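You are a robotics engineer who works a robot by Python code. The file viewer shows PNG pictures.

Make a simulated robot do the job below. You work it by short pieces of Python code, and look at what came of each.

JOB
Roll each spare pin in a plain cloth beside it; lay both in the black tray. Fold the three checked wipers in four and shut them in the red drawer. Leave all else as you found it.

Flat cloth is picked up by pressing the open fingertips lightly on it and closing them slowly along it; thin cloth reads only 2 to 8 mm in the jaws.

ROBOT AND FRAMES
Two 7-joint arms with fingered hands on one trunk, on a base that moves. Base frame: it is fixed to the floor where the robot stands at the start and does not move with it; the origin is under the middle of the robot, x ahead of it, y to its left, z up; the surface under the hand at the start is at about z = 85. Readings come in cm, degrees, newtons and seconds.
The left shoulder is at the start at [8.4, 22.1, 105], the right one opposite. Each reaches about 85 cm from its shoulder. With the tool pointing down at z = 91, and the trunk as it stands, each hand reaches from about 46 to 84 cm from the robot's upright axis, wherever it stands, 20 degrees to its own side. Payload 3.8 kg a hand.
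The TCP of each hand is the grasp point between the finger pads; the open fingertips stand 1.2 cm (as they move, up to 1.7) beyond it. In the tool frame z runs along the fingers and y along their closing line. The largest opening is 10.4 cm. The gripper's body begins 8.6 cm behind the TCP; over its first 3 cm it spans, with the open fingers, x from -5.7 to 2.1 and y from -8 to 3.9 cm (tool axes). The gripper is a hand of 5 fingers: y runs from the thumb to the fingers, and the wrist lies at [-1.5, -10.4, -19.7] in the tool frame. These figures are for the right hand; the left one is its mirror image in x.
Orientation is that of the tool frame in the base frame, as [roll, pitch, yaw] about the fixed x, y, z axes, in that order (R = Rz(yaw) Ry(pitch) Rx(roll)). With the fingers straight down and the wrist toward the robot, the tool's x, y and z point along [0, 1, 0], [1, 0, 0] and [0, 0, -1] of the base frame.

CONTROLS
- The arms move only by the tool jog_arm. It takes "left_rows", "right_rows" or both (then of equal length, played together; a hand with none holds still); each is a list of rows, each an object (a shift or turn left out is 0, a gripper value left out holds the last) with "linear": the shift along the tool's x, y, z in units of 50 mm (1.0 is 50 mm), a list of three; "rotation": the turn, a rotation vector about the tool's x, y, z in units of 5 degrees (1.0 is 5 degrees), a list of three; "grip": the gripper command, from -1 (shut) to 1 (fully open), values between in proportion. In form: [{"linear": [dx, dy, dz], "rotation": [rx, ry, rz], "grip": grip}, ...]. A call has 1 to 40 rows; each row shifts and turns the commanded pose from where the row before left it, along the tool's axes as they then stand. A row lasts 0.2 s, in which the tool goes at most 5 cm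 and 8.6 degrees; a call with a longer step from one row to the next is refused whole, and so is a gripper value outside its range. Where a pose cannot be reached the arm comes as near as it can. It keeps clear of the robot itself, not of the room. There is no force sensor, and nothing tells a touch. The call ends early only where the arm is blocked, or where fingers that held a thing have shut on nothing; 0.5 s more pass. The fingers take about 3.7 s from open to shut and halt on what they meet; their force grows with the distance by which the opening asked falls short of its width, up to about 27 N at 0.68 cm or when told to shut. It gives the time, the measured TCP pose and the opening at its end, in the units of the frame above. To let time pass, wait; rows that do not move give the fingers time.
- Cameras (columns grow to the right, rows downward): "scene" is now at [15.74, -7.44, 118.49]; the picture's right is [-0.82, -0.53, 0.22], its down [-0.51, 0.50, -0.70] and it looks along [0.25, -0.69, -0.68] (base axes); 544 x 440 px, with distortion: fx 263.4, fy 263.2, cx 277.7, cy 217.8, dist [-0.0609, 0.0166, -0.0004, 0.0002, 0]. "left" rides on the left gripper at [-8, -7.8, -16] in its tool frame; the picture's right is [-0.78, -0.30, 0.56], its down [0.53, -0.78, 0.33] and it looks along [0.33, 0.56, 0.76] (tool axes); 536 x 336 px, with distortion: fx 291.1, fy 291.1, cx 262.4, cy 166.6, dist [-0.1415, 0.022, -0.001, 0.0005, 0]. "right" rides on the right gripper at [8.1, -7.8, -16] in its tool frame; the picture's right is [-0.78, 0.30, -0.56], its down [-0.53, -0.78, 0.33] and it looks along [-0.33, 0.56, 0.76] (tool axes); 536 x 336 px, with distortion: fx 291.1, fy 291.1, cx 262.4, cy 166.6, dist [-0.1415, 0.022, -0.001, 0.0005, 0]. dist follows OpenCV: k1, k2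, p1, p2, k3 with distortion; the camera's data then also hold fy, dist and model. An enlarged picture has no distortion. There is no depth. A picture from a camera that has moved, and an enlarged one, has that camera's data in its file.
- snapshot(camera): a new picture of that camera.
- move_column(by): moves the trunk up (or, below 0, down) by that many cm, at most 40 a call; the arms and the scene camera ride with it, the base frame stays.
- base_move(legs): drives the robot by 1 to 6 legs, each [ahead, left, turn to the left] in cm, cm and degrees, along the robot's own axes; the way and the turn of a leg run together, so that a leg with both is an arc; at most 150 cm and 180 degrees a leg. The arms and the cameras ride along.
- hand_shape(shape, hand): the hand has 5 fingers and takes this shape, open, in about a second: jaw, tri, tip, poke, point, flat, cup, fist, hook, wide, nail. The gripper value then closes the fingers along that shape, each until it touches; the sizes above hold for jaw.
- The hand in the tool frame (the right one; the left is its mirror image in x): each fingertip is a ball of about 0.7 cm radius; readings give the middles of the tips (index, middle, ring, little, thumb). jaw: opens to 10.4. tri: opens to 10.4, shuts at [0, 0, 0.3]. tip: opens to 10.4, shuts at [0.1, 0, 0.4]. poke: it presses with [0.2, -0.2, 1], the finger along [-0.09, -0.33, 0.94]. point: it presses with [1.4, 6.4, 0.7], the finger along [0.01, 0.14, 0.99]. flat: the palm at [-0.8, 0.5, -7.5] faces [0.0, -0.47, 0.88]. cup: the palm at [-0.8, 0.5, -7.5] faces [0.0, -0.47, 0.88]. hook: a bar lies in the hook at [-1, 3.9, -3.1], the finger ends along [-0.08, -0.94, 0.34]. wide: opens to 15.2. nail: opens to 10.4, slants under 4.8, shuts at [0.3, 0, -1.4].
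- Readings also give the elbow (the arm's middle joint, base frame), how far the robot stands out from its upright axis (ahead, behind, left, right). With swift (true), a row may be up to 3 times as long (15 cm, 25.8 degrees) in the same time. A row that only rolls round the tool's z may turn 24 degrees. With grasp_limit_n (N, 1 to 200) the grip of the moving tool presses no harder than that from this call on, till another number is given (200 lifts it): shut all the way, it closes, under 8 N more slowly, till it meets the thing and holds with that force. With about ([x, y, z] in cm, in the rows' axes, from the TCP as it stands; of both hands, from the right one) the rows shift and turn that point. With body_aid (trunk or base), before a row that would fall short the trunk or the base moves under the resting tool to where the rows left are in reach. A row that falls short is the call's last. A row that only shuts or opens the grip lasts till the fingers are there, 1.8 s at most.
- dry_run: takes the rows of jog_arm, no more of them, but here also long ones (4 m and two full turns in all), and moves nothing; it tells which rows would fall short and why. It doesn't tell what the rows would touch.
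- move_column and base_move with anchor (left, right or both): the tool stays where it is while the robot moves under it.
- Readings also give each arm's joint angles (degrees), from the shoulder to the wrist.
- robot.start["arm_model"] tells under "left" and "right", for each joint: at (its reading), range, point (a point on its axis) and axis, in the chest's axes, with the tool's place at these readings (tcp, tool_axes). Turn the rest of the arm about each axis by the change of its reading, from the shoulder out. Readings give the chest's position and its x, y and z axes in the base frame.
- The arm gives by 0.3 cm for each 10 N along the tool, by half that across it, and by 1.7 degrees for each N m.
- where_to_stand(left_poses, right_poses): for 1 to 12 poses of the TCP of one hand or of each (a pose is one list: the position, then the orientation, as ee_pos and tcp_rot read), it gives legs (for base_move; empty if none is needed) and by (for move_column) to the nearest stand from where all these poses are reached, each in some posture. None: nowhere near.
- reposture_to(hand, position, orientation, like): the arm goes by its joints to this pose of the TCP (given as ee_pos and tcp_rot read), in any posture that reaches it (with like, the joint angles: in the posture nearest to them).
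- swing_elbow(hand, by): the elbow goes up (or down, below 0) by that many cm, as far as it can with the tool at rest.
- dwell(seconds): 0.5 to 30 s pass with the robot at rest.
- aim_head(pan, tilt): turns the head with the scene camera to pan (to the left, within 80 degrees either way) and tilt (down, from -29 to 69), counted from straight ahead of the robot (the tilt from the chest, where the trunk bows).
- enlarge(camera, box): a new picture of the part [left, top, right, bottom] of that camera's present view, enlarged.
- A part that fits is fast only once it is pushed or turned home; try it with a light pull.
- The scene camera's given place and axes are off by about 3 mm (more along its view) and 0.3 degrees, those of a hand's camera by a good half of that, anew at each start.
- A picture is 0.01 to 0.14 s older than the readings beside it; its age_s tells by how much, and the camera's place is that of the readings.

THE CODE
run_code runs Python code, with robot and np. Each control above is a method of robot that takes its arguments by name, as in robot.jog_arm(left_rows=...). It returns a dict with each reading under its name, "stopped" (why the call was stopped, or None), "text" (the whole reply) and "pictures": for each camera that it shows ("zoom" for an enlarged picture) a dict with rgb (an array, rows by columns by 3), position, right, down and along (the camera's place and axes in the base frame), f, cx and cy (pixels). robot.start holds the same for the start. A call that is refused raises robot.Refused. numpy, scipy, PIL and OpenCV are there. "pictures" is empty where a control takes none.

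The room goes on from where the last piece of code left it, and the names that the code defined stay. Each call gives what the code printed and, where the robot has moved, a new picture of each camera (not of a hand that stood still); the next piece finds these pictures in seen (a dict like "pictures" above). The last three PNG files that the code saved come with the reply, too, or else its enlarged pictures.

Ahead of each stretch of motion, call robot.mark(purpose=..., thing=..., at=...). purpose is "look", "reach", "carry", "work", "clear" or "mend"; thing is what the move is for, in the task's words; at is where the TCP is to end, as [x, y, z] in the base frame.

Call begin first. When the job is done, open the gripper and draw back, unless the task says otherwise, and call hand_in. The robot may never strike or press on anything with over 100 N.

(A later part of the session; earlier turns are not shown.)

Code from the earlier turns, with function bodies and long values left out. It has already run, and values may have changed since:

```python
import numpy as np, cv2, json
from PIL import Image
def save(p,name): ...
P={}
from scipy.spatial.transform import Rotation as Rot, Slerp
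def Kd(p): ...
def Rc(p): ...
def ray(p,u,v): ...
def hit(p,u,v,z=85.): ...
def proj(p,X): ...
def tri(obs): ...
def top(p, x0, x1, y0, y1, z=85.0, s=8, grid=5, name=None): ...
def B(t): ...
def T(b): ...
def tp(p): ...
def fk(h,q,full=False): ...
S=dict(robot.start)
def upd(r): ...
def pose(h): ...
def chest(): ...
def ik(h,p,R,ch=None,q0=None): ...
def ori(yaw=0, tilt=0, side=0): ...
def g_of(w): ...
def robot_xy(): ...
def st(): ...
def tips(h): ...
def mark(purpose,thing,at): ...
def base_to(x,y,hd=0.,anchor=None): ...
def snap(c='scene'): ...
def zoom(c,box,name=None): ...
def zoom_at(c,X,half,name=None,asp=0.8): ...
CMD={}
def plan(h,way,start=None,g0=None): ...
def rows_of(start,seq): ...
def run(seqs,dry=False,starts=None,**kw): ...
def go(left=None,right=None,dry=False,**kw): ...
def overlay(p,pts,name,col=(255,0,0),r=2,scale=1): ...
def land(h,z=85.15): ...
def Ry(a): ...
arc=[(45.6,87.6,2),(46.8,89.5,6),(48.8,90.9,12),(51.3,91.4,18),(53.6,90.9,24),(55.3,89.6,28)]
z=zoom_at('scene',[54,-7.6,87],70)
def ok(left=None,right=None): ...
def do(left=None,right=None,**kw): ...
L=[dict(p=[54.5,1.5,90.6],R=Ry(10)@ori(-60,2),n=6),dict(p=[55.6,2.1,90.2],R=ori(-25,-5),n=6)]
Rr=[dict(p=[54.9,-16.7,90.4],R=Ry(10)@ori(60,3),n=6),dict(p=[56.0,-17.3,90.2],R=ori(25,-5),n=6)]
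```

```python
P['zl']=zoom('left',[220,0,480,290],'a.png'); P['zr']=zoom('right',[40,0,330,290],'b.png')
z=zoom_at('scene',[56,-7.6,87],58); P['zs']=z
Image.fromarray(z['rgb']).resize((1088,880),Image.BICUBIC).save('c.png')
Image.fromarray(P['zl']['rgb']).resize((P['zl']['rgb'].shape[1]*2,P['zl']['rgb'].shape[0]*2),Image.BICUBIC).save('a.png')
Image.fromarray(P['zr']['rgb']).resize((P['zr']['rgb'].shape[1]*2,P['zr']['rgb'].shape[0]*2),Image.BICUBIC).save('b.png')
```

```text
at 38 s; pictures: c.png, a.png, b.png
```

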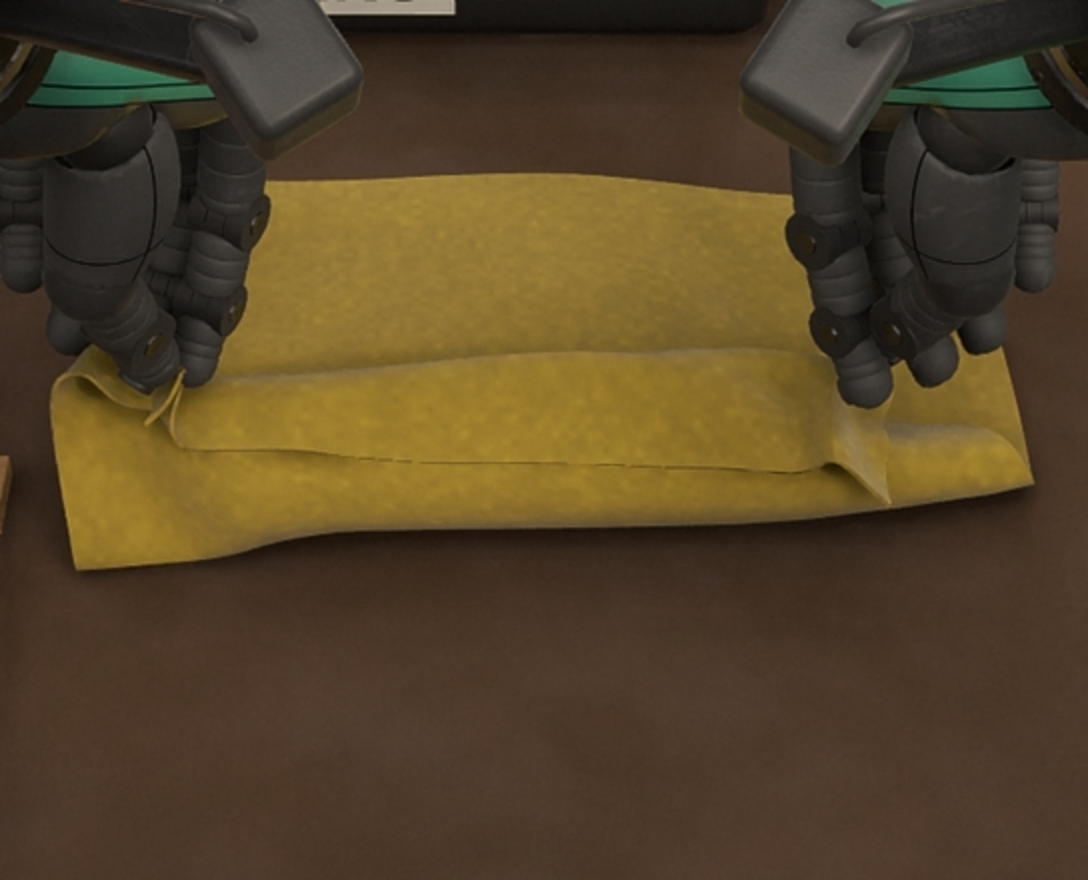

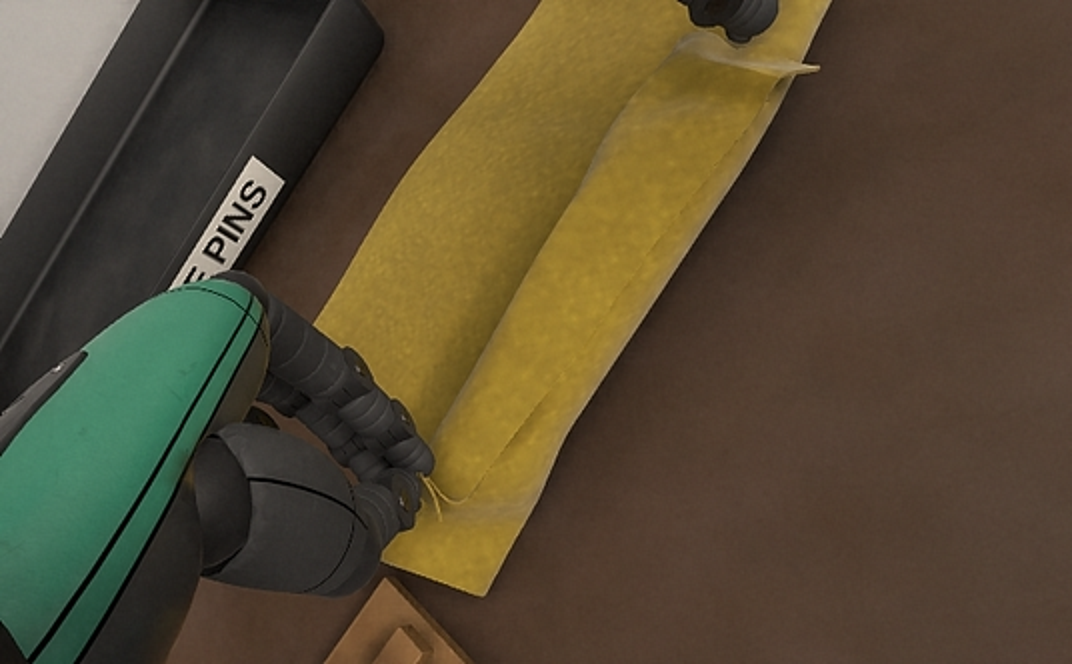

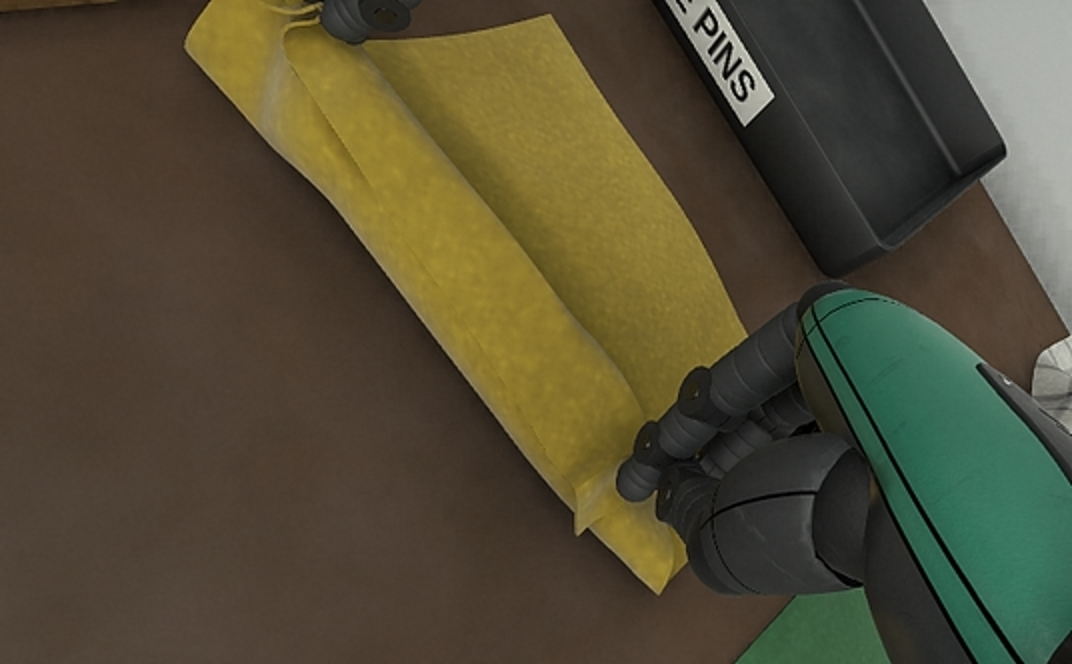

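```python
mark('work','yellow cloth',[57.8,2.3,88.2])
r=do(left=[dict(p=[57.0,2.3,89.3],n=2),dict(p=[57.8,2.3,88.2],n=2),dict(w=2.0,n=3)])
mark('reach','yellow cloth',[46,-6,95])
L=[dict(p=[57.8,3.0,92],w=3,n=2),dict(p=[52,14,99],R=ori(-60),w=4),dict(p=[49.6,19.4,99],R=ori(-90),w=5)]
Rr=[dict(p=[54.5,-17.3,93],w=2,n=3),dict(p=[50,-14,95],R=ori(15,12),w=7,n=5),dict(p=[46,-6.2,94],R=ori(0,25),w=10.4,n=5)]
r=do(L,Rr)
r=upd(robot.hand_shape(shape='flat',hand='right')); CMD['right_g']=1.0
st(); print(S['right_fingertips'],S['right_shape'])
zoom_at('scene',[54,-7.6,90],70,'a.png')
```

```text
left at [57.81  2.27 88.17] err [ 0.01 -0.03 -0.03] rot err [ 0.13  0.05 -0.  ] open 1.91 q [57.5, 28.2, -56.5, 84.3, 46.1, -67.8, 19.3]
left at [49.58 19.45 99.03] err [-0.02  0.05  0.03] rot err [-0.3  -0.3  -0.01] open 4.9 q [58.8, 50.9, -40.1, 83.8, 100.0, -91.9, -65.3]
right at [45.94 -6.16 94.1 ] err [-0.06  0.04  0.1 ] rot err [-0.1  -0.1  -0.21] open 9.72 q [27.7, 19.8, -55.5, 123.4, -22.3, -86.1, 57.0]
t 44.9 stop None base [-0.61 -5.79  0.49] chest [ -1.01  -5.89 120.83]
left [49.59 19.42 99.03] y [-0.   -1.    0.01] z [ 0.   -0.01 -1.  ] open 4.9 q [58.8, 50.9, -40.1, 83.8, 100.0, -91.9, -65.2]
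right [45.97 -6.2  94.05] y [ 0.91 -0.    0.42] z [ 0.42 -0.   -0.91] open 0.0 q [27.7, 19.8, -55.4, 123.3, -22.1, -86.0, 56.9]
[[1.09, 9.14, -1.88], [-1.01, 10.17, -1.47], [-3.13, 9.12, -1.69], [-5.36, 7.24, -3.18], [4.76, 5.24, -4.44]] flat
at 45 s; pictures: scene, right, left, a.png
```

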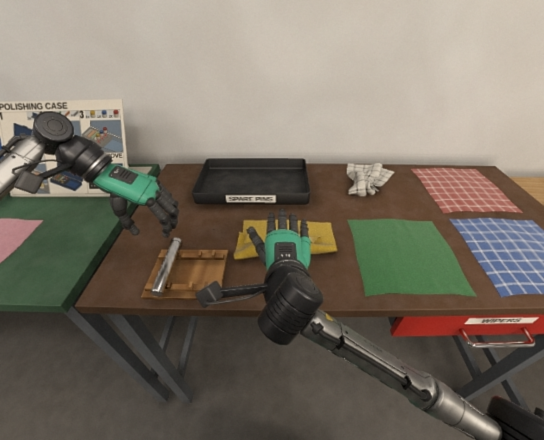

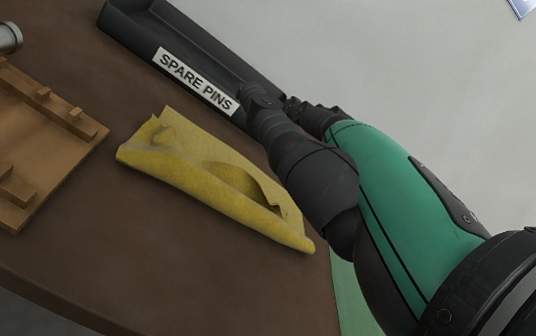

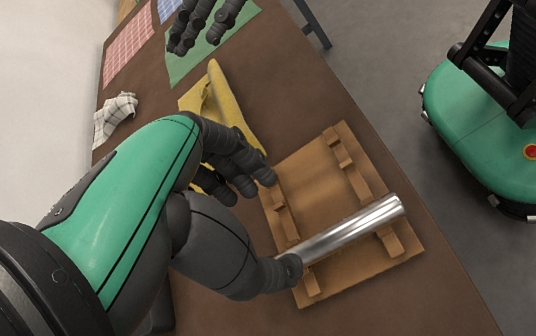

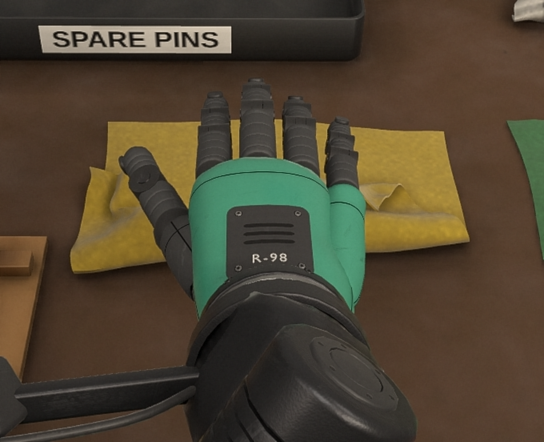

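```python
def big(p,name,k=2): Image.fromarray(p['rgb']).resize((p['rgb'].shape[1]*k,p['rgb'].shape[0]*k),Image.BICUBIC).save(name)
zr=zoom('right',[100,70,360,270]); big(zr,'a.png')
zl=zoom('left',[140,0,320,180]); big(zl,'b.png')
zs=zoom_at('scene',[54,-7.6,90],70)
top(zs,42,75,-28,12,s=20,grid=2,name='c.png')
print(tips('right'))
```

```text
[[ 53.47  -5.13  99.61]
 [ 54.57  -7.23  99.68]
 [ 53.51  -9.35  99.44]
 [ 51.17 -11.57 100.  ]
 [ 48.86  -1.44 100.28]]
at 45 s; pictures: a.png, b.png, c.png
```

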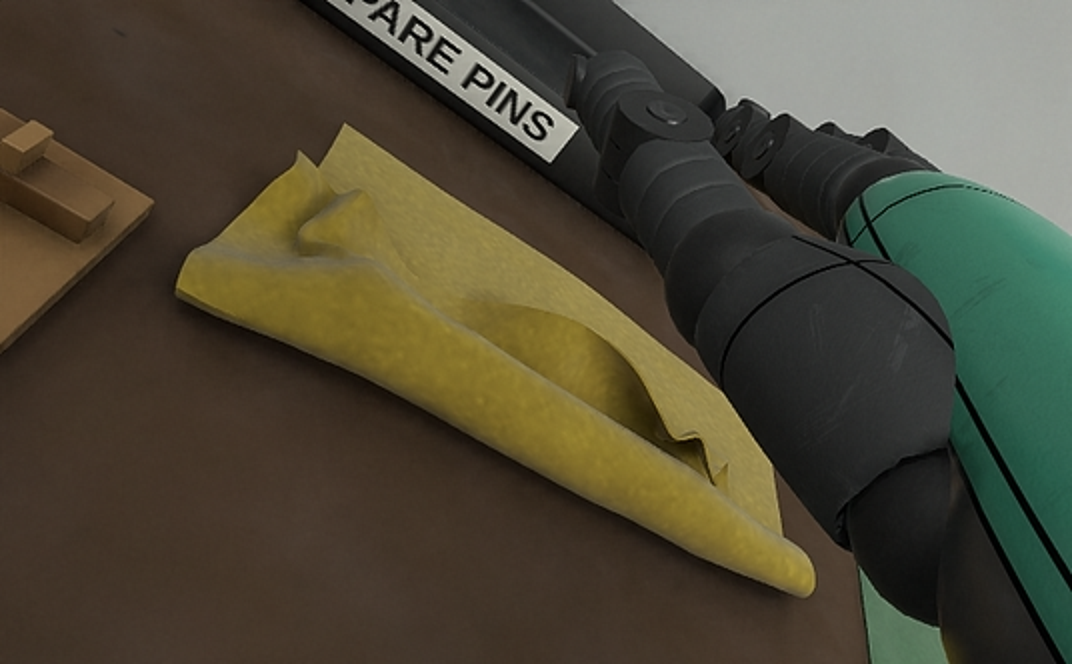

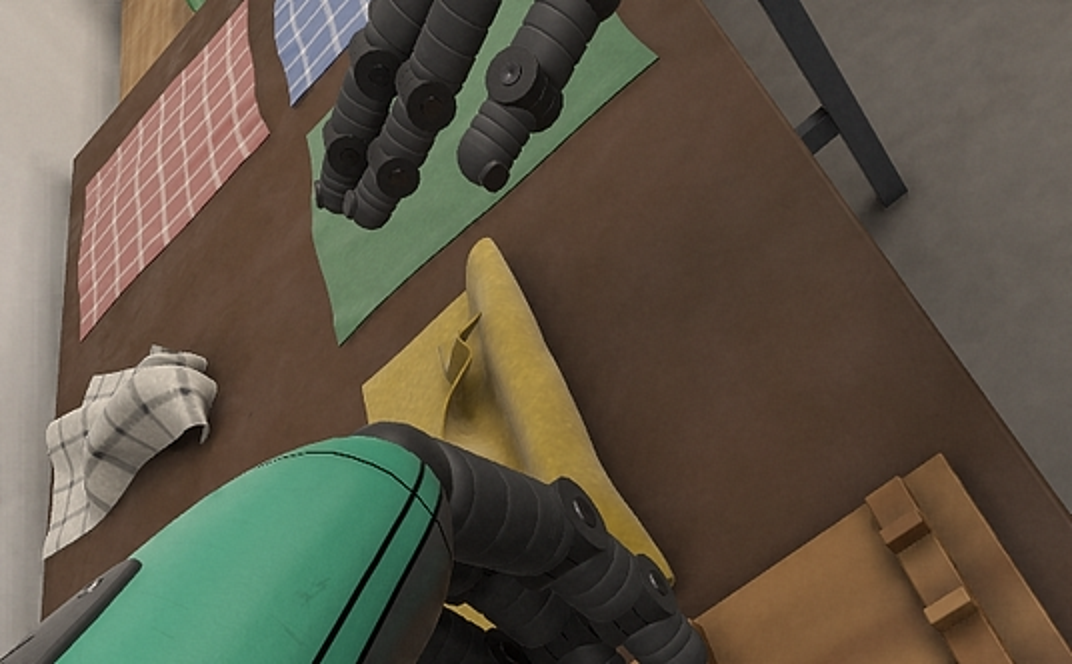

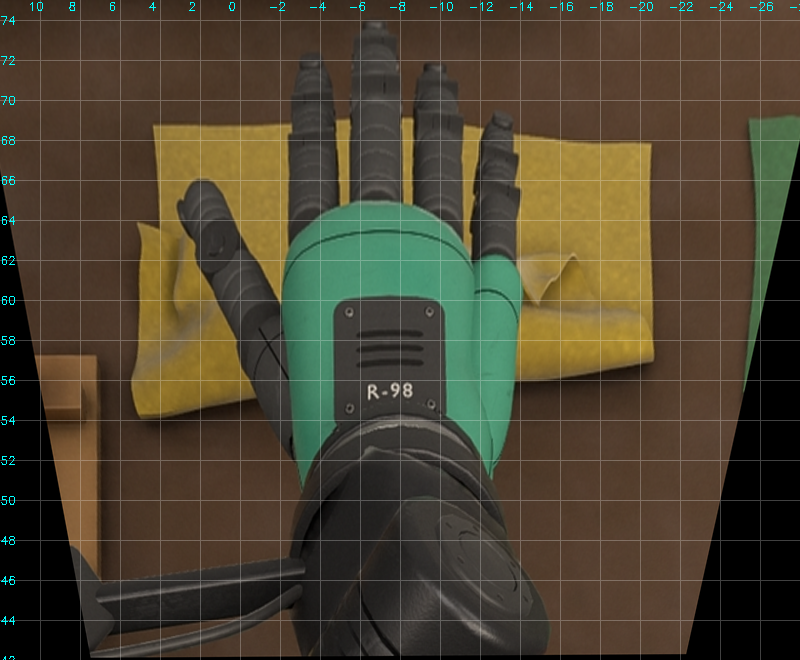

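```python
def hit_y(p,u,v,y):
    r=ray(p,u,v); o=np.array(p['position']); return o+r*(y-o[1])/r[1]
p,R=pose('right')
for nm,(u,v),y in [('tip',(373,205),-4.6),('DIP',(397,177),-3.8),('PIP',(427,102),-3.7),('thumb tip',(482,160),-0.9),('thumb IP',(510,73),-0.8)]:
    X=hit_y(zl,u/2,v/2,y); print(nm,X,R.T@(X-p))
# roll position
for (u,v) in [(482,245),(540,380),(600,500)]: print(hit(zl,u/2,v/2,86.8))
print([hit(zr,u/2,v/2,86.5) for u,v in [(215,280),(400,345),(580,445),(790,565)]])
```

```text
tip [52.68 -4.6  99.79] [ 1.61  8.5  -2.38]
DIP [ 51.16  -3.8  100.27] [ 2.41  7.33 -3.45]
PIP [ 48.75  -3.7  101.27] [ 2.5   5.56 -5.38]
thumb tip [ 48.17  -0.9  100.25] [ 5.3  4.6 -4.7]
thumb IP [ 45.88  -0.8  101.52] [ 5.38  3.06 -6.82]
[ 56.   -20.25  86.8 ]
[55.42 -8.55 86.8 ]
[54.66 -0.11 86.8 ]
[array([53.62,  3.42, 86.5 ]), array([55.4, -2.1, 86.5]), array([55.82, -9.26, 86.5 ]), array([ 56.24, -19.54,  86.5 ])]
at 45 s; pictures: none, as the robot has not moved
```

```python
mark('reach','spare pin in yellow cloth',[49.4,-4.6,82.3])
r=do(right=[dict(p=[49.4,-4.6,84.2],R=ori(2,32),v=2.5),dict(p=[49.4,-4.6,82.25],n=3)])
print(tips('right'),S['right_elbow'])
zr=zoom('right',[60,20,400,300]); big(zr,'a.png')
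zl=zoom('left',[140,0,360,200]); big(zl,'b.png')
```

```text
right at [49.47 -4.53 82.22] err [ 0.07  0.07 -0.03] rot err [0.3  0.11 0.09] open 0.0 q [23.9, 19.8, -61.8, 101.7, -38.3, -63.8, 75.3]
[[56.38 -3.08 89.43]
 [57.56 -5.25 89.36]
 [56.57 -7.55 89.36]
 [54.13 -9.92 89.29]
 [51.56 -0.56 89.2 ]] [5.22, -37.61, 94.3]
at 47 s; pictures: scene, right, a.png, b.png
```

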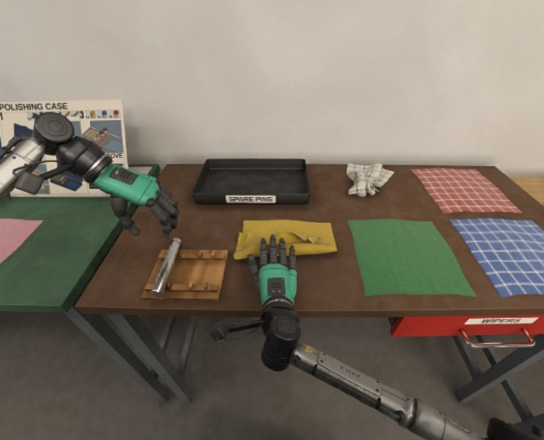

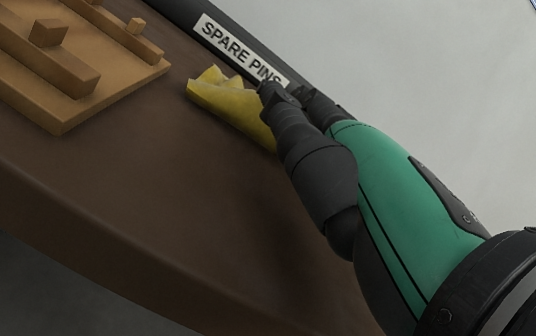

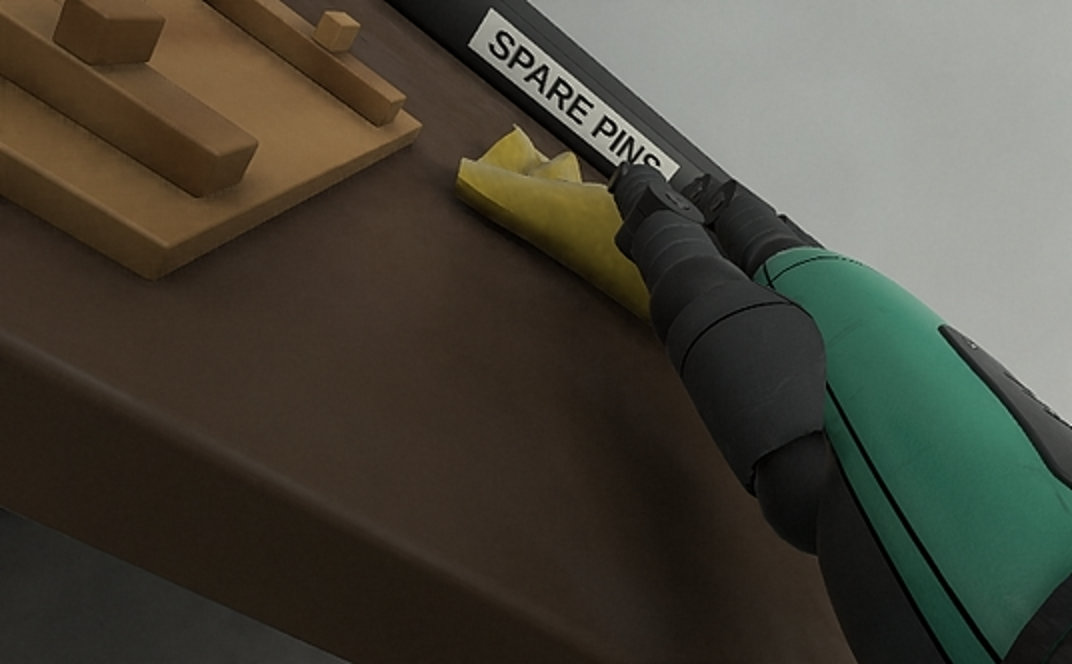

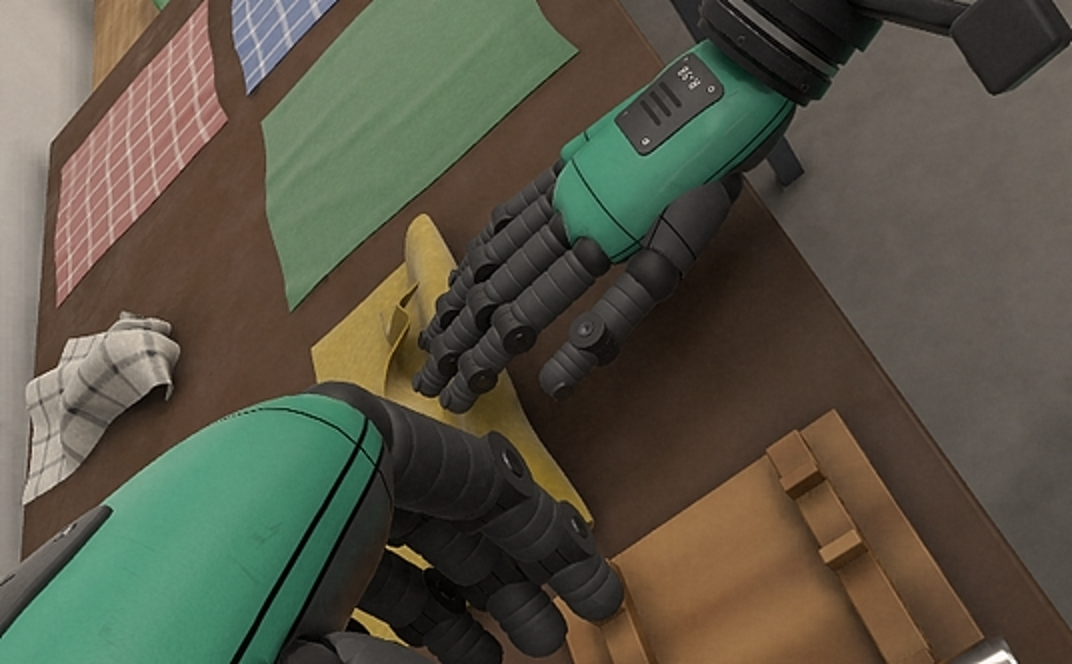

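```python
print(S['right_fingertips'])
r=do(right=[dict(p=[49.2,-6.0,82.2],R=ori(2,30),n=2),dict(p=[49.2,-6.0,81.55],n=2)])
print(S['right_fingertips']);print(tips('right'))
zl=zoom('left',[160,40,320,170]); big(zl,'b.png')
```

```text
[[1.23, 9.71, -2.44], [-0.98, 10.62, -1.81], [-3.24, 9.71, -2.39], [-5.52, 7.54, -3.67], [3.92, 5.57, -4.73]]
right at [49.2  -6.05 81.58] err [-0.   -0.05  0.03] rot err [-0.3  -0.01 -0.01] open 0.0 q [23.2, 22.0, -60.7, 103.3, -35.6, -63.4, 73.8]
[[1.16, 9.59, -2.49], [-0.98, 10.62, -1.81], [-3.24, 9.71, -2.39], [-5.52, 7.54, -3.67], [3.92, 5.57, -4.73]]
[[ 56.21  -4.61  88.53]
 [ 57.52  -6.71  88.46]
 [ 56.52  -9.    88.52]
 [ 54.08 -11.37  88.56]
 [ 51.52  -2.01  88.44]]
at 48 s; pictures: scene, right, b.png
```

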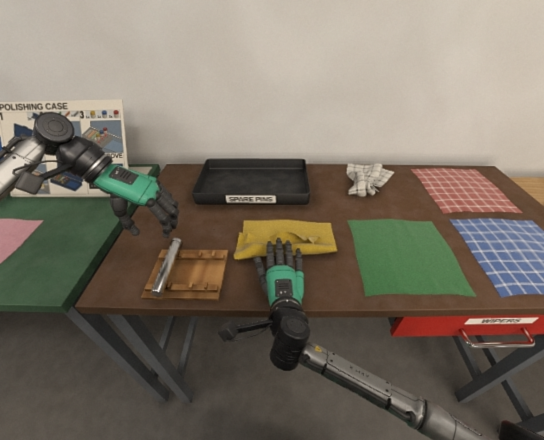

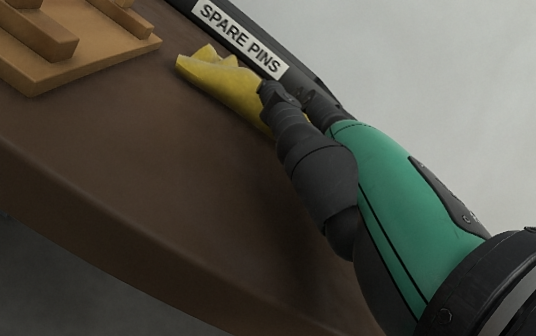

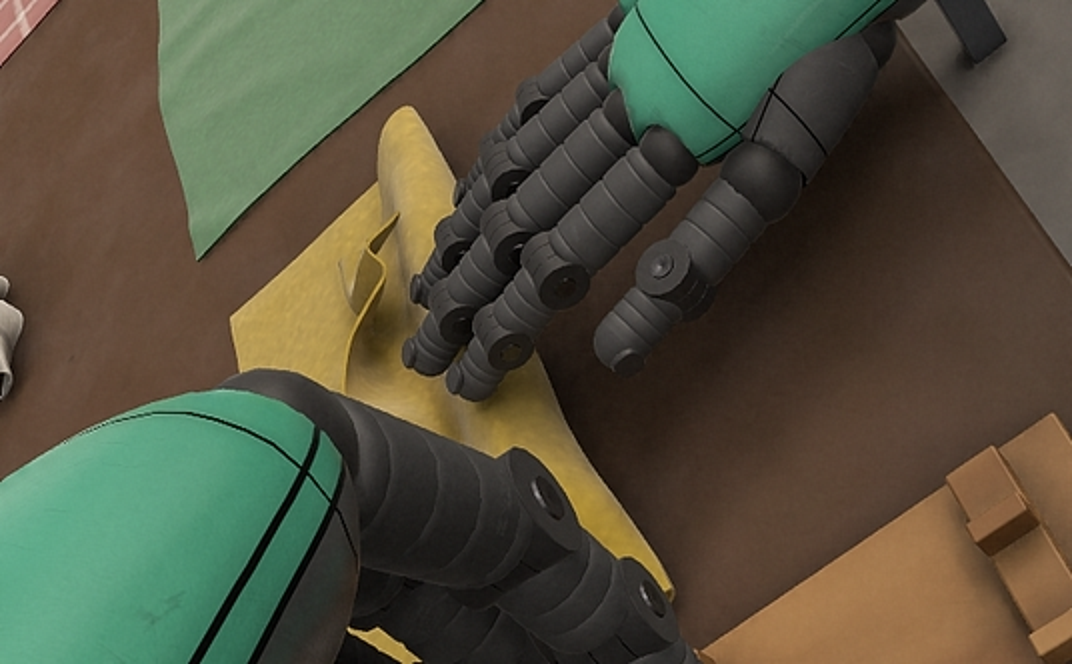

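```python
FL0=np.array([[1.2,9.65,-2.46],[-0.98,10.62,-1.81],[-3.24,9.71,-2.39],[-5.52,7.54,-3.67],[3.92,5.57,-4.73]])
def defl(h='right'): return ((np.array(S[h+'_fingertips'])-FL0)@np.array([0,.47,-.88])).round(2)
mark('work','spare pin in yellow cloth',[55.2,-6,81.1])
r=do(right=[dict(p=[49.2,-6.0,81.12],R=ori(2,30),n=2)])
print(defl())
```

```text
right at [49.14 -6.01 81.13] err [-0.06 -0.01  0.01] rot err [-0.2  -0.01  0.09] open 0.0 q [22.9, 21.8, -60.8, 102.6, -36.2, -62.9, 74.4]
[-0.  0.  0.  0.  0.]
at 49 s; pictures: scene, right
```

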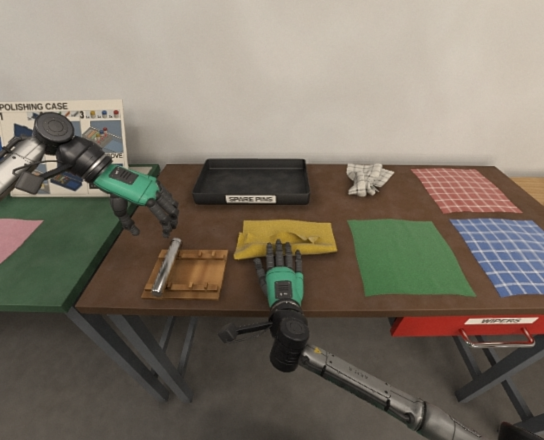

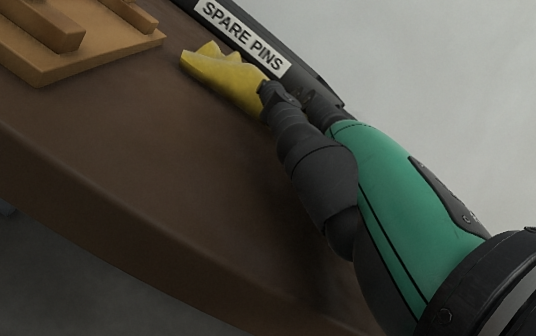

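```python
zl=zoom('left',[190,65,260,135]); overlay(zl,tips('right'),'a.png',scale=2)
zr=zoom('right',[160,30,330,160]); overlay(zr,[[x,y,85] for x in(50,52,54,56) for y in (3,0,-3,-6)],'b.png',scale=2)
zs=zoom_at('scene',[55,-7.6,87],40); overlay(zs,tips('right'),'c.png',scale=2)
```

```text
at 49 s; pictures: a.png, b.png, c.png
```

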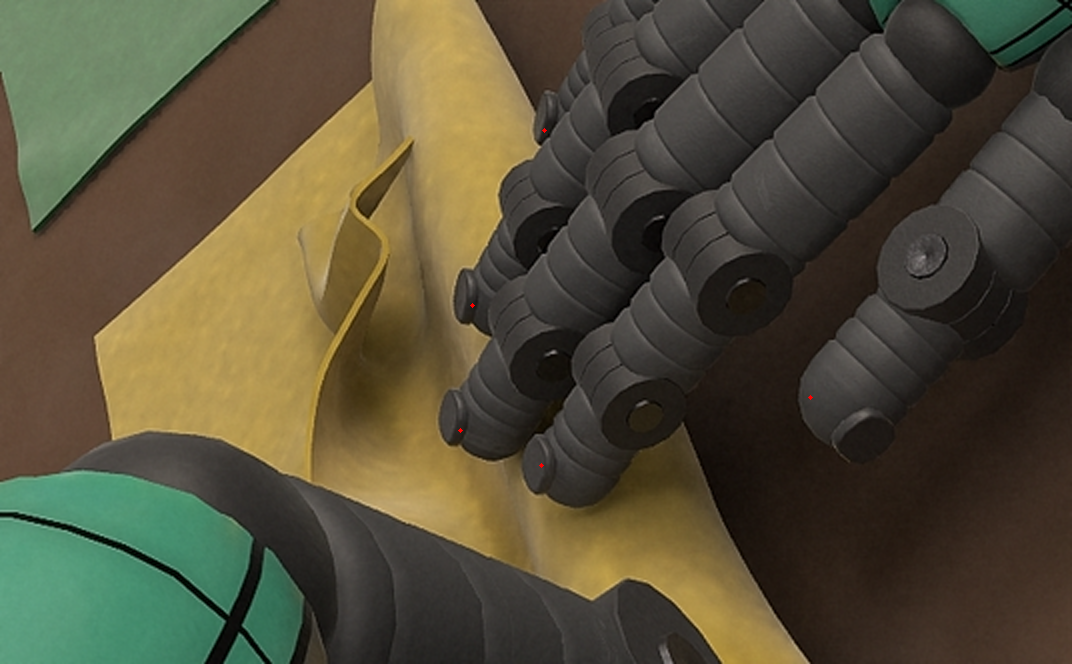

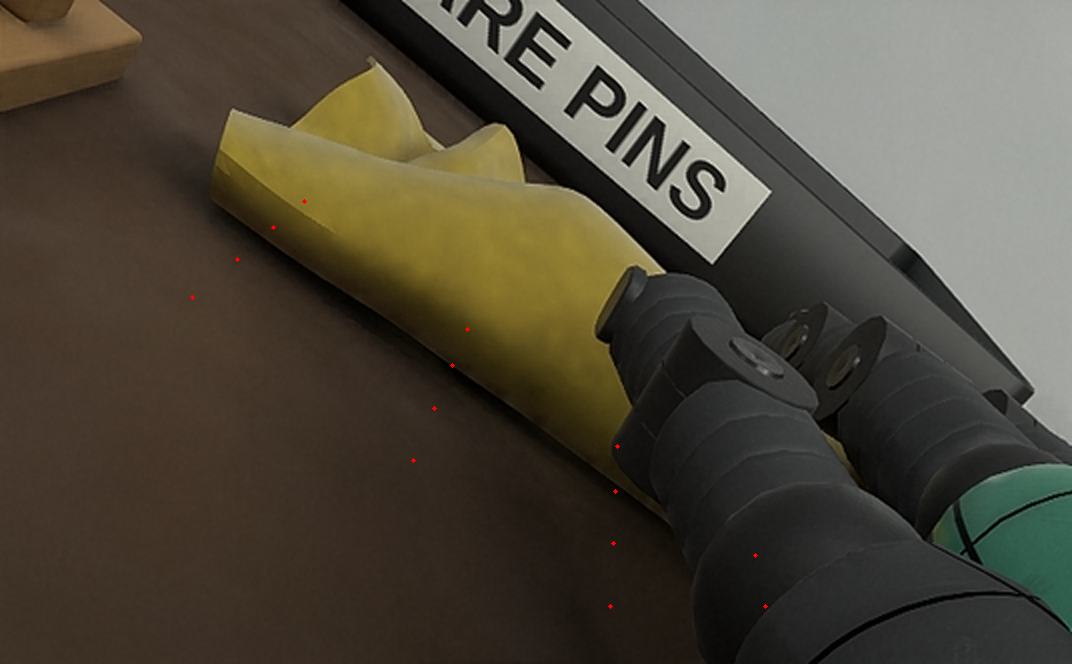

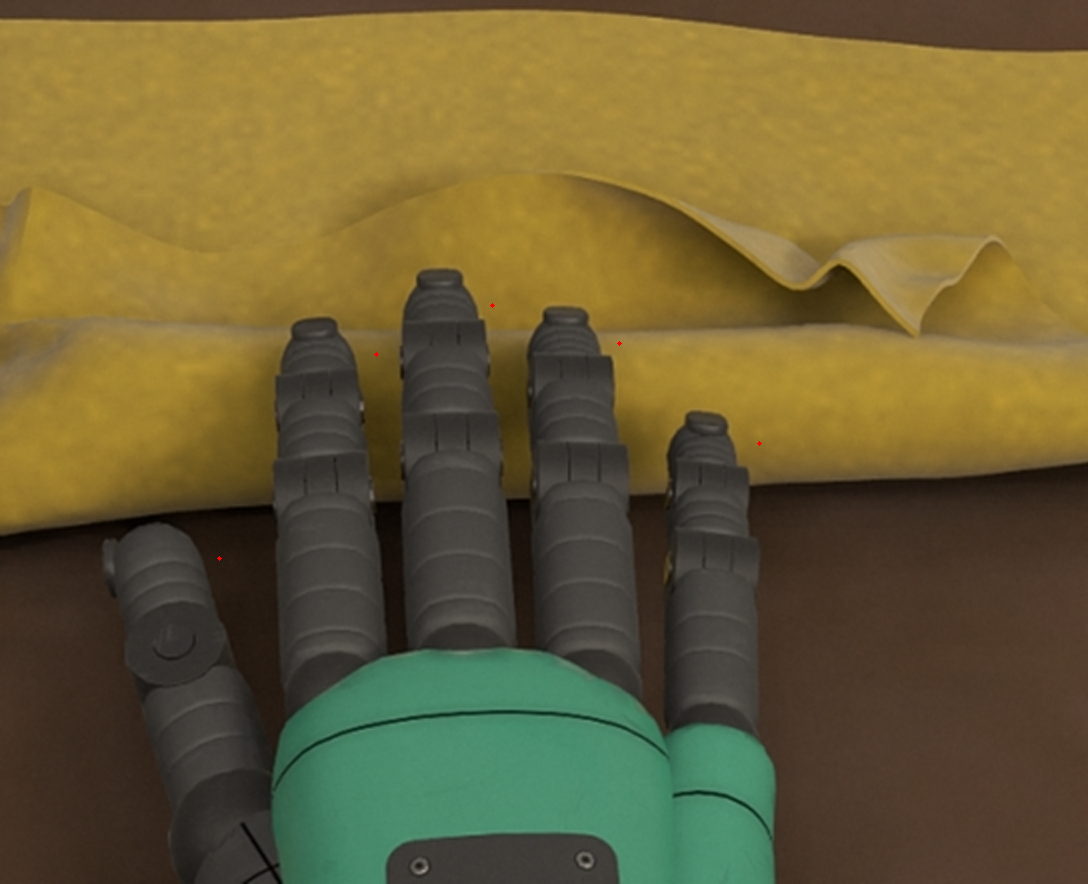

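```python
r=do(right=[dict(p=[49.4,-6.4,80.7],R=ori(2,30),n=2)])
print(defl())
```

```text
right at [49.41 -6.35 80.87] err [0.01 0.05 0.17] rot err [ 0.21 -0.39  0.19] open 0.0 q [22.8, 22.3, -60.5, 102.0, -36.6, -61.6, 75.4]
[0.14 0.18 0.11 0.   0.  ]
at 50 s; pictures: scene, right
```

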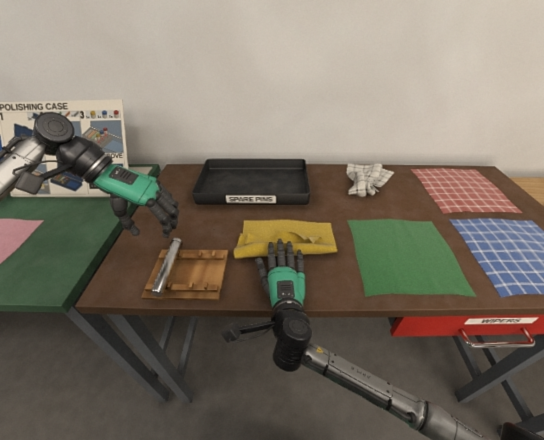

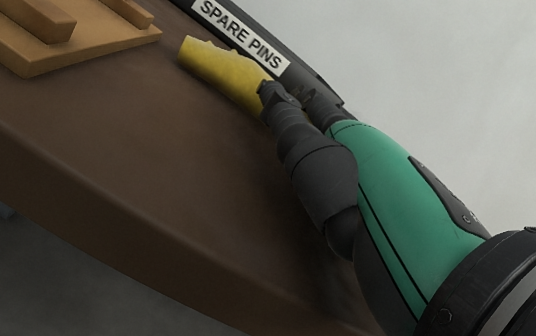

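```python
VALID={'left':False,'right':True}
def cur(h): return CMD[h] if VALID.get(h) else pose(h)
def go(left=None,right=None,dry=False,**kw):
    seqs={}; starts={h:cur(h) for h in('left','right')}
    if left: seqs['left']=plan('left',left,start=starts['left'])
    if right: seqs['right']=plan('right',right,start=starts['right'])
    r=run(seqs,dry=dry,starts=starts,**kw)
    if not dry:
        for h in seqs: VALID[h]=not r['stopped']
        if r['stopped']: VALID['left']=VALID['right']=False
    return r
r=do(right=[dict(p=[56.4,-6.4,80.7],R=ori(2,30),n=8)])
print(defl())
zl=zoom('left',[150,40,330,190]); big(zl,'a.png')
zs=zoom_at('scene',[60,-7.6,87],60); big(zs,'b.png')
```

```text
right at [56.4  -6.37 80.91] err [0.   0.03 0.21] rot err [ 0.31 -0.29 -0.11] open 9.61 q [30.7, 17.4, -58.0, 89.3, -31.4, -55.2, 74.0]
[ 0.02  0.01 -0.04  0.11  0.  ]
at 56 s; pictures: scene, right, a.png, b.png
```

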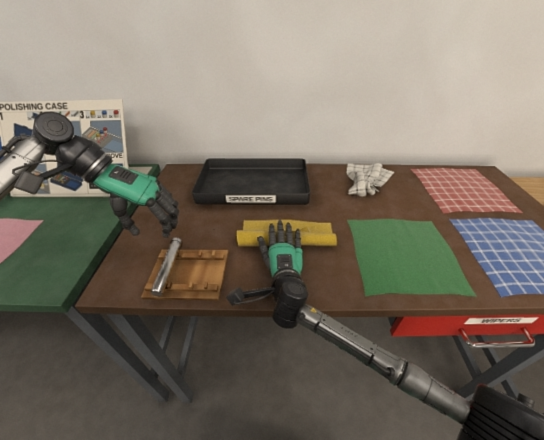

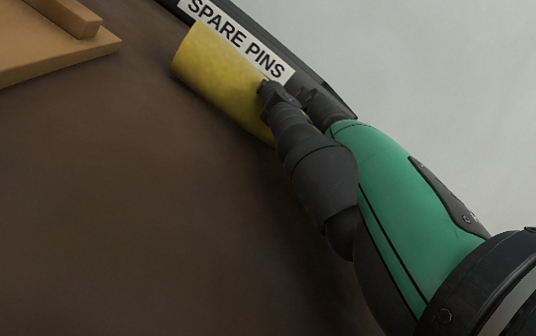

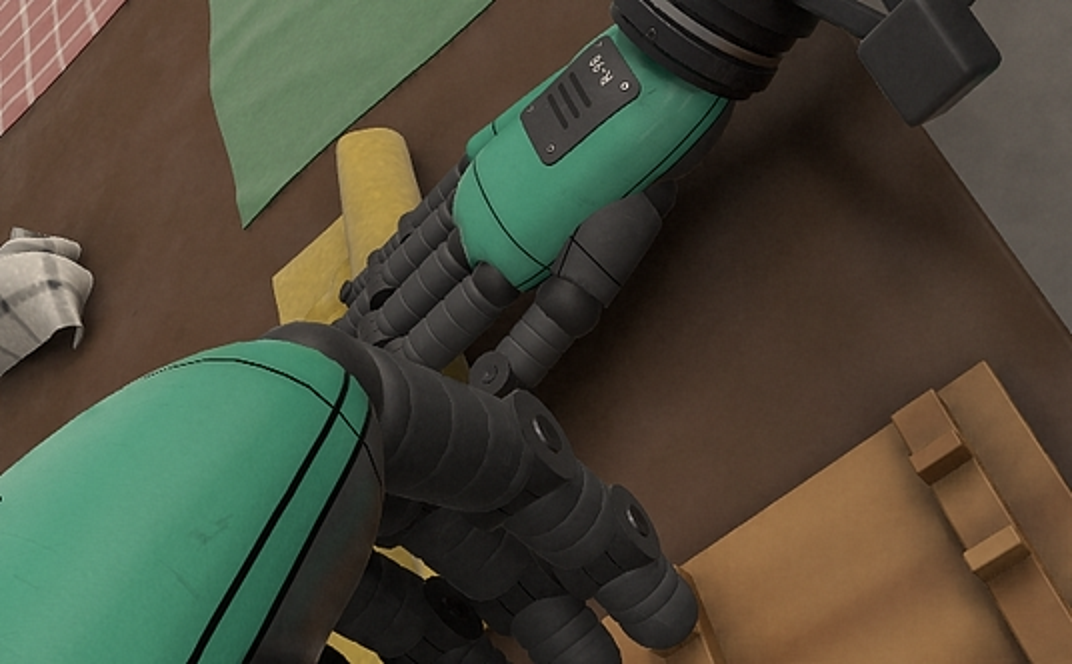

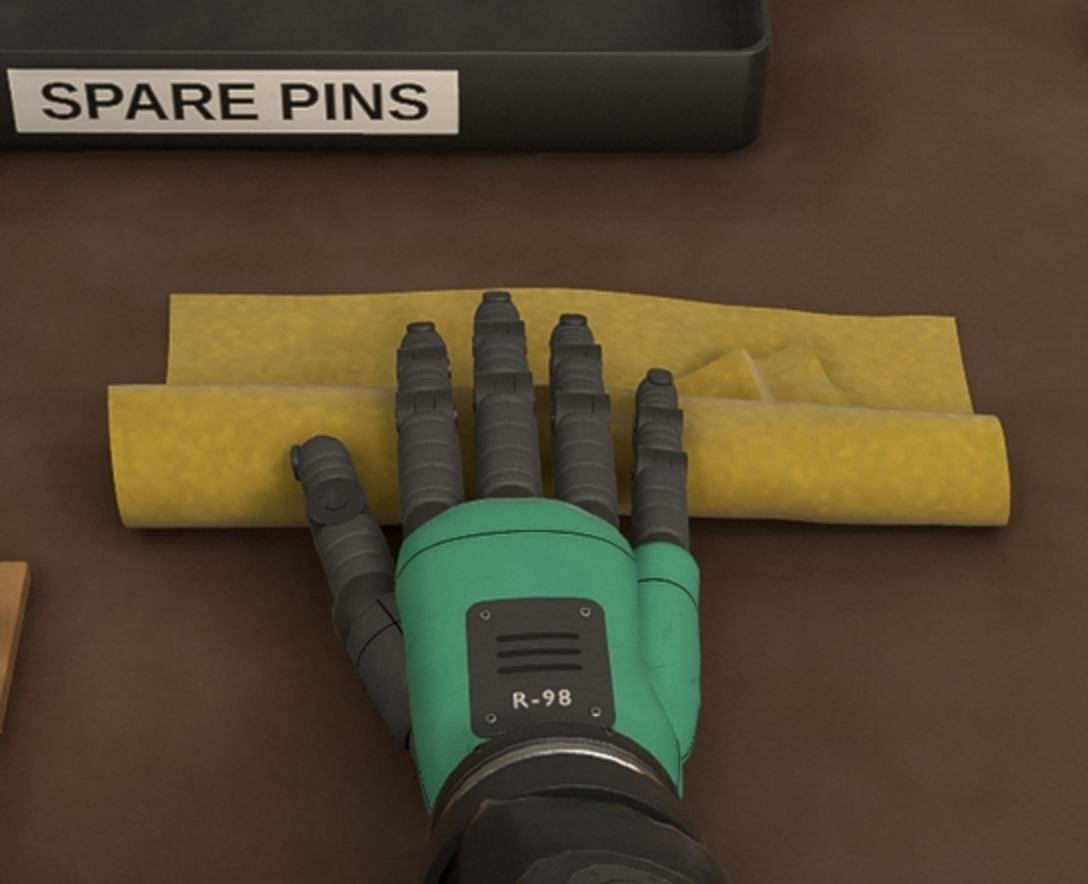

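```python
mark('work','spare pin in yellow cloth',[62.4,-6.4,80.8])
r=do(right=[dict(p=[62.4,-6.4,80.85],R=ori(2,30),n=6)])
print(defl())
zs=zoom_at('scene',[62,-7.6,87],60); top(zs,50,80,-28,12,z=86.6,s=20,grid=2,name='a.png')
```

```text
right at [62.5  -6.3  81.31] err [0.1  0.1  0.46] rot err [ 0.92 -0.47 -0.12] open 9.61 q [38.3, 12.5, -56.8, 75.6, -28.2, -48.4, 74.3]
[ 0.02  0.01 -0.04 -0.02  0.12]
at 58 s; pictures: scene, right, a.png
```

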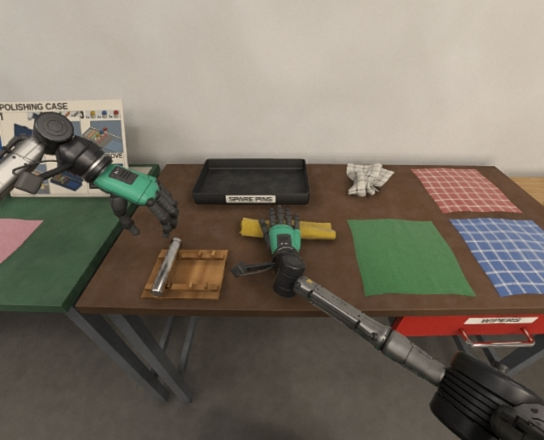

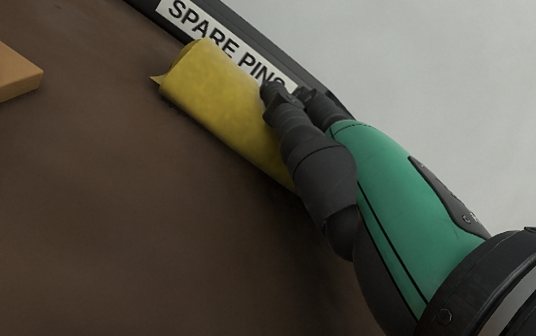

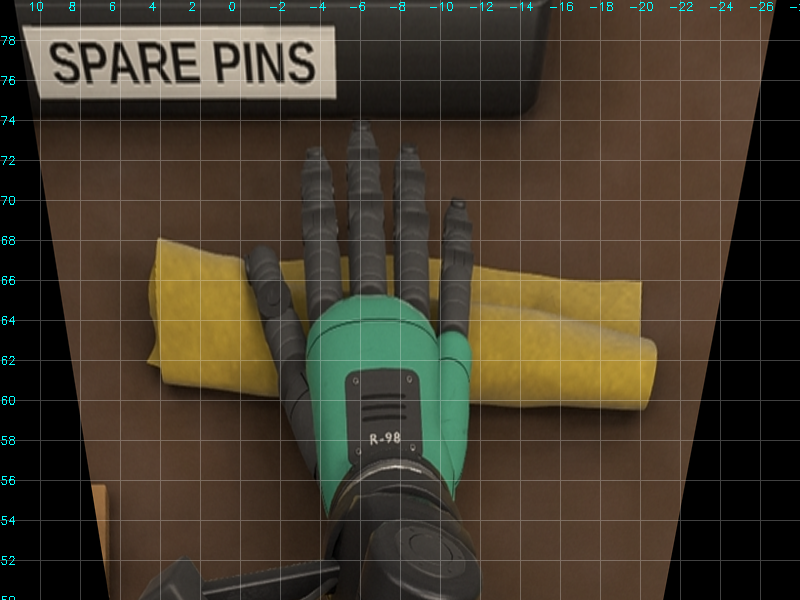

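```python
mark('work','spare pin in yellow cloth',[55.6,-8.5,81.2])
r=do(right=[dict(p=[62.2,-6.6,83.6],n=2),dict(p=[58.5,-7.8,84.3],R=ori(0,30),n=2),dict(p=[55.6,-8.5,83.2],R=ori(-2,30),n=2)])
zs=zoom_at('scene',[62,-7.6,87],60); top(zs,50,80,-28,12,z=86.6,s=20,grid=2,name='a.png'); big(zs,'b.png')
```

```text
right at [55.61 -8.49 83.26] err [0.01 0.01 0.06] rot err [ 0.49 -0.42  0.19] open 9.61 q [29.8, 20.2, -56.8, 95.8, -30.2, -61.3, 73.2]
at 59 s; pictures: scene, right, a.png, b.png
```

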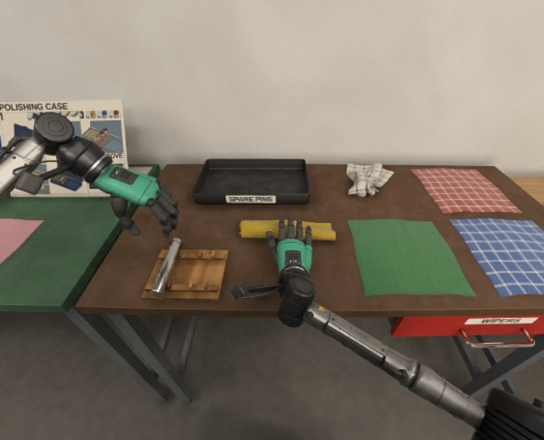

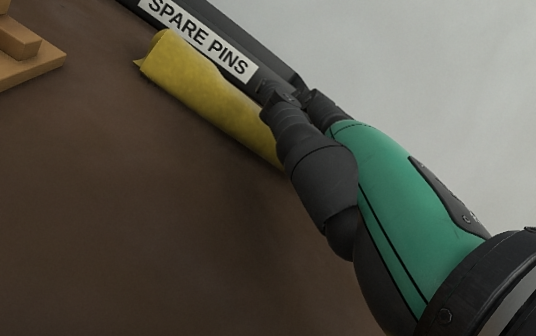

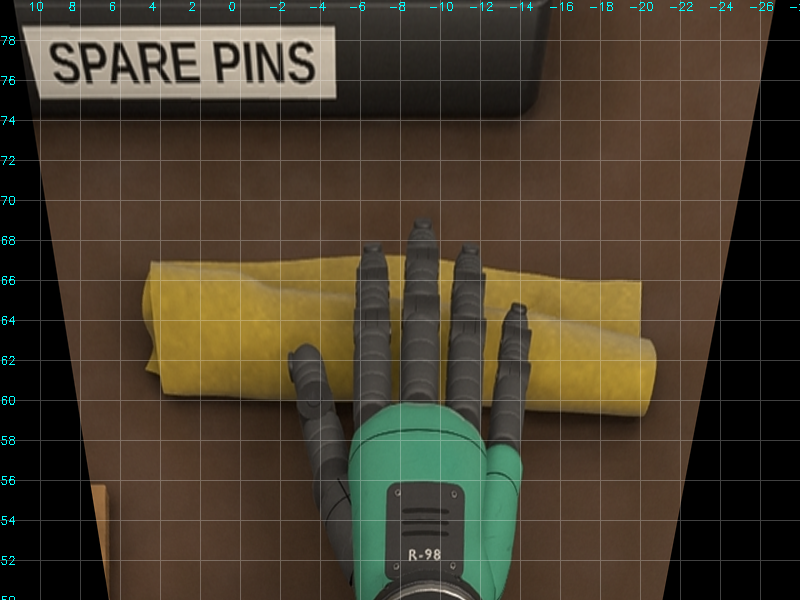

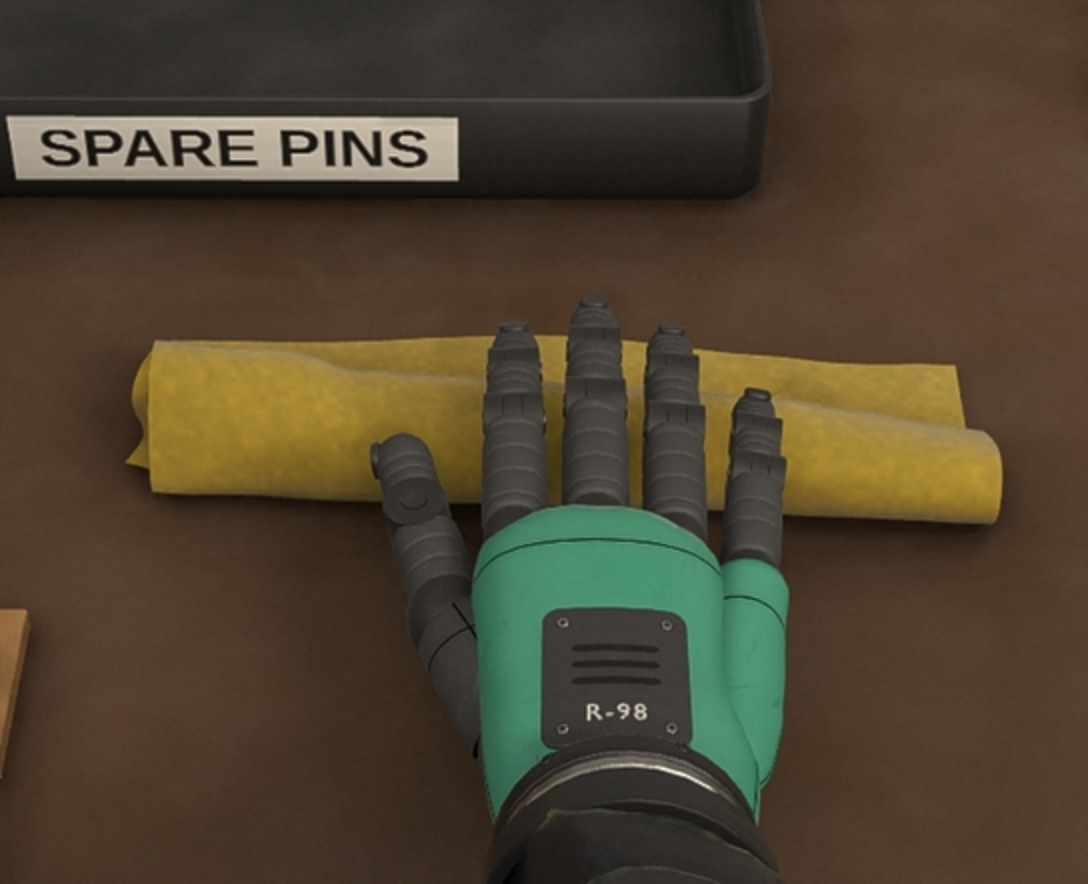

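```python
mark('work','spare pin in yellow cloth',[66.4,-8.5,81.1])
r=do(right=[dict(p=[55.6,-8.5,81.8],n=1),dict(p=[55.6,-8.5,81.0],n=2),dict(p=[61,-8.5,81.0],n=5)])
print(defl())
r=do(right=[dict(p=[66.3,-8.5,81.05],n=5)])
print(defl(),tips('right'))
zs=zoom_at('scene',[66,-7.6,87],60); top(zs,50,80,-28,12,z=86.6,s=20,grid=2,name='a.png')
```

```text
right at [61.03 -8.47 81.25] err [0.03 0.03 0.25] rot err [ 0.59 -0.42 -0.01] open 0.0 q [35.6, 14.9, -56.2, 80.5, -29.9, -53.3, 75.6]
[ 0.12  0.01 -0.04 -0.03 -0.03]
right at [66.3  -8.36 81.17] err [-0.    0.14  0.12] rot err [ 0.69 -0.32 -0.11] open 0.0 q [42.3, 8.9, -54.4, 65.5, -28.7, -46.2, 75.5]
[ 0.04  0.01 -0.04 -0.1   0.12] [[ 73.42  -7.56  88.21]
 [ 74.49  -9.83  88.09]
 [ 73.29 -12.02  88.05]
 [ 70.79 -14.12  87.97]
 [ 68.85  -4.52  88.23]]
at 63 s; pictures: scene, right, a.png
```

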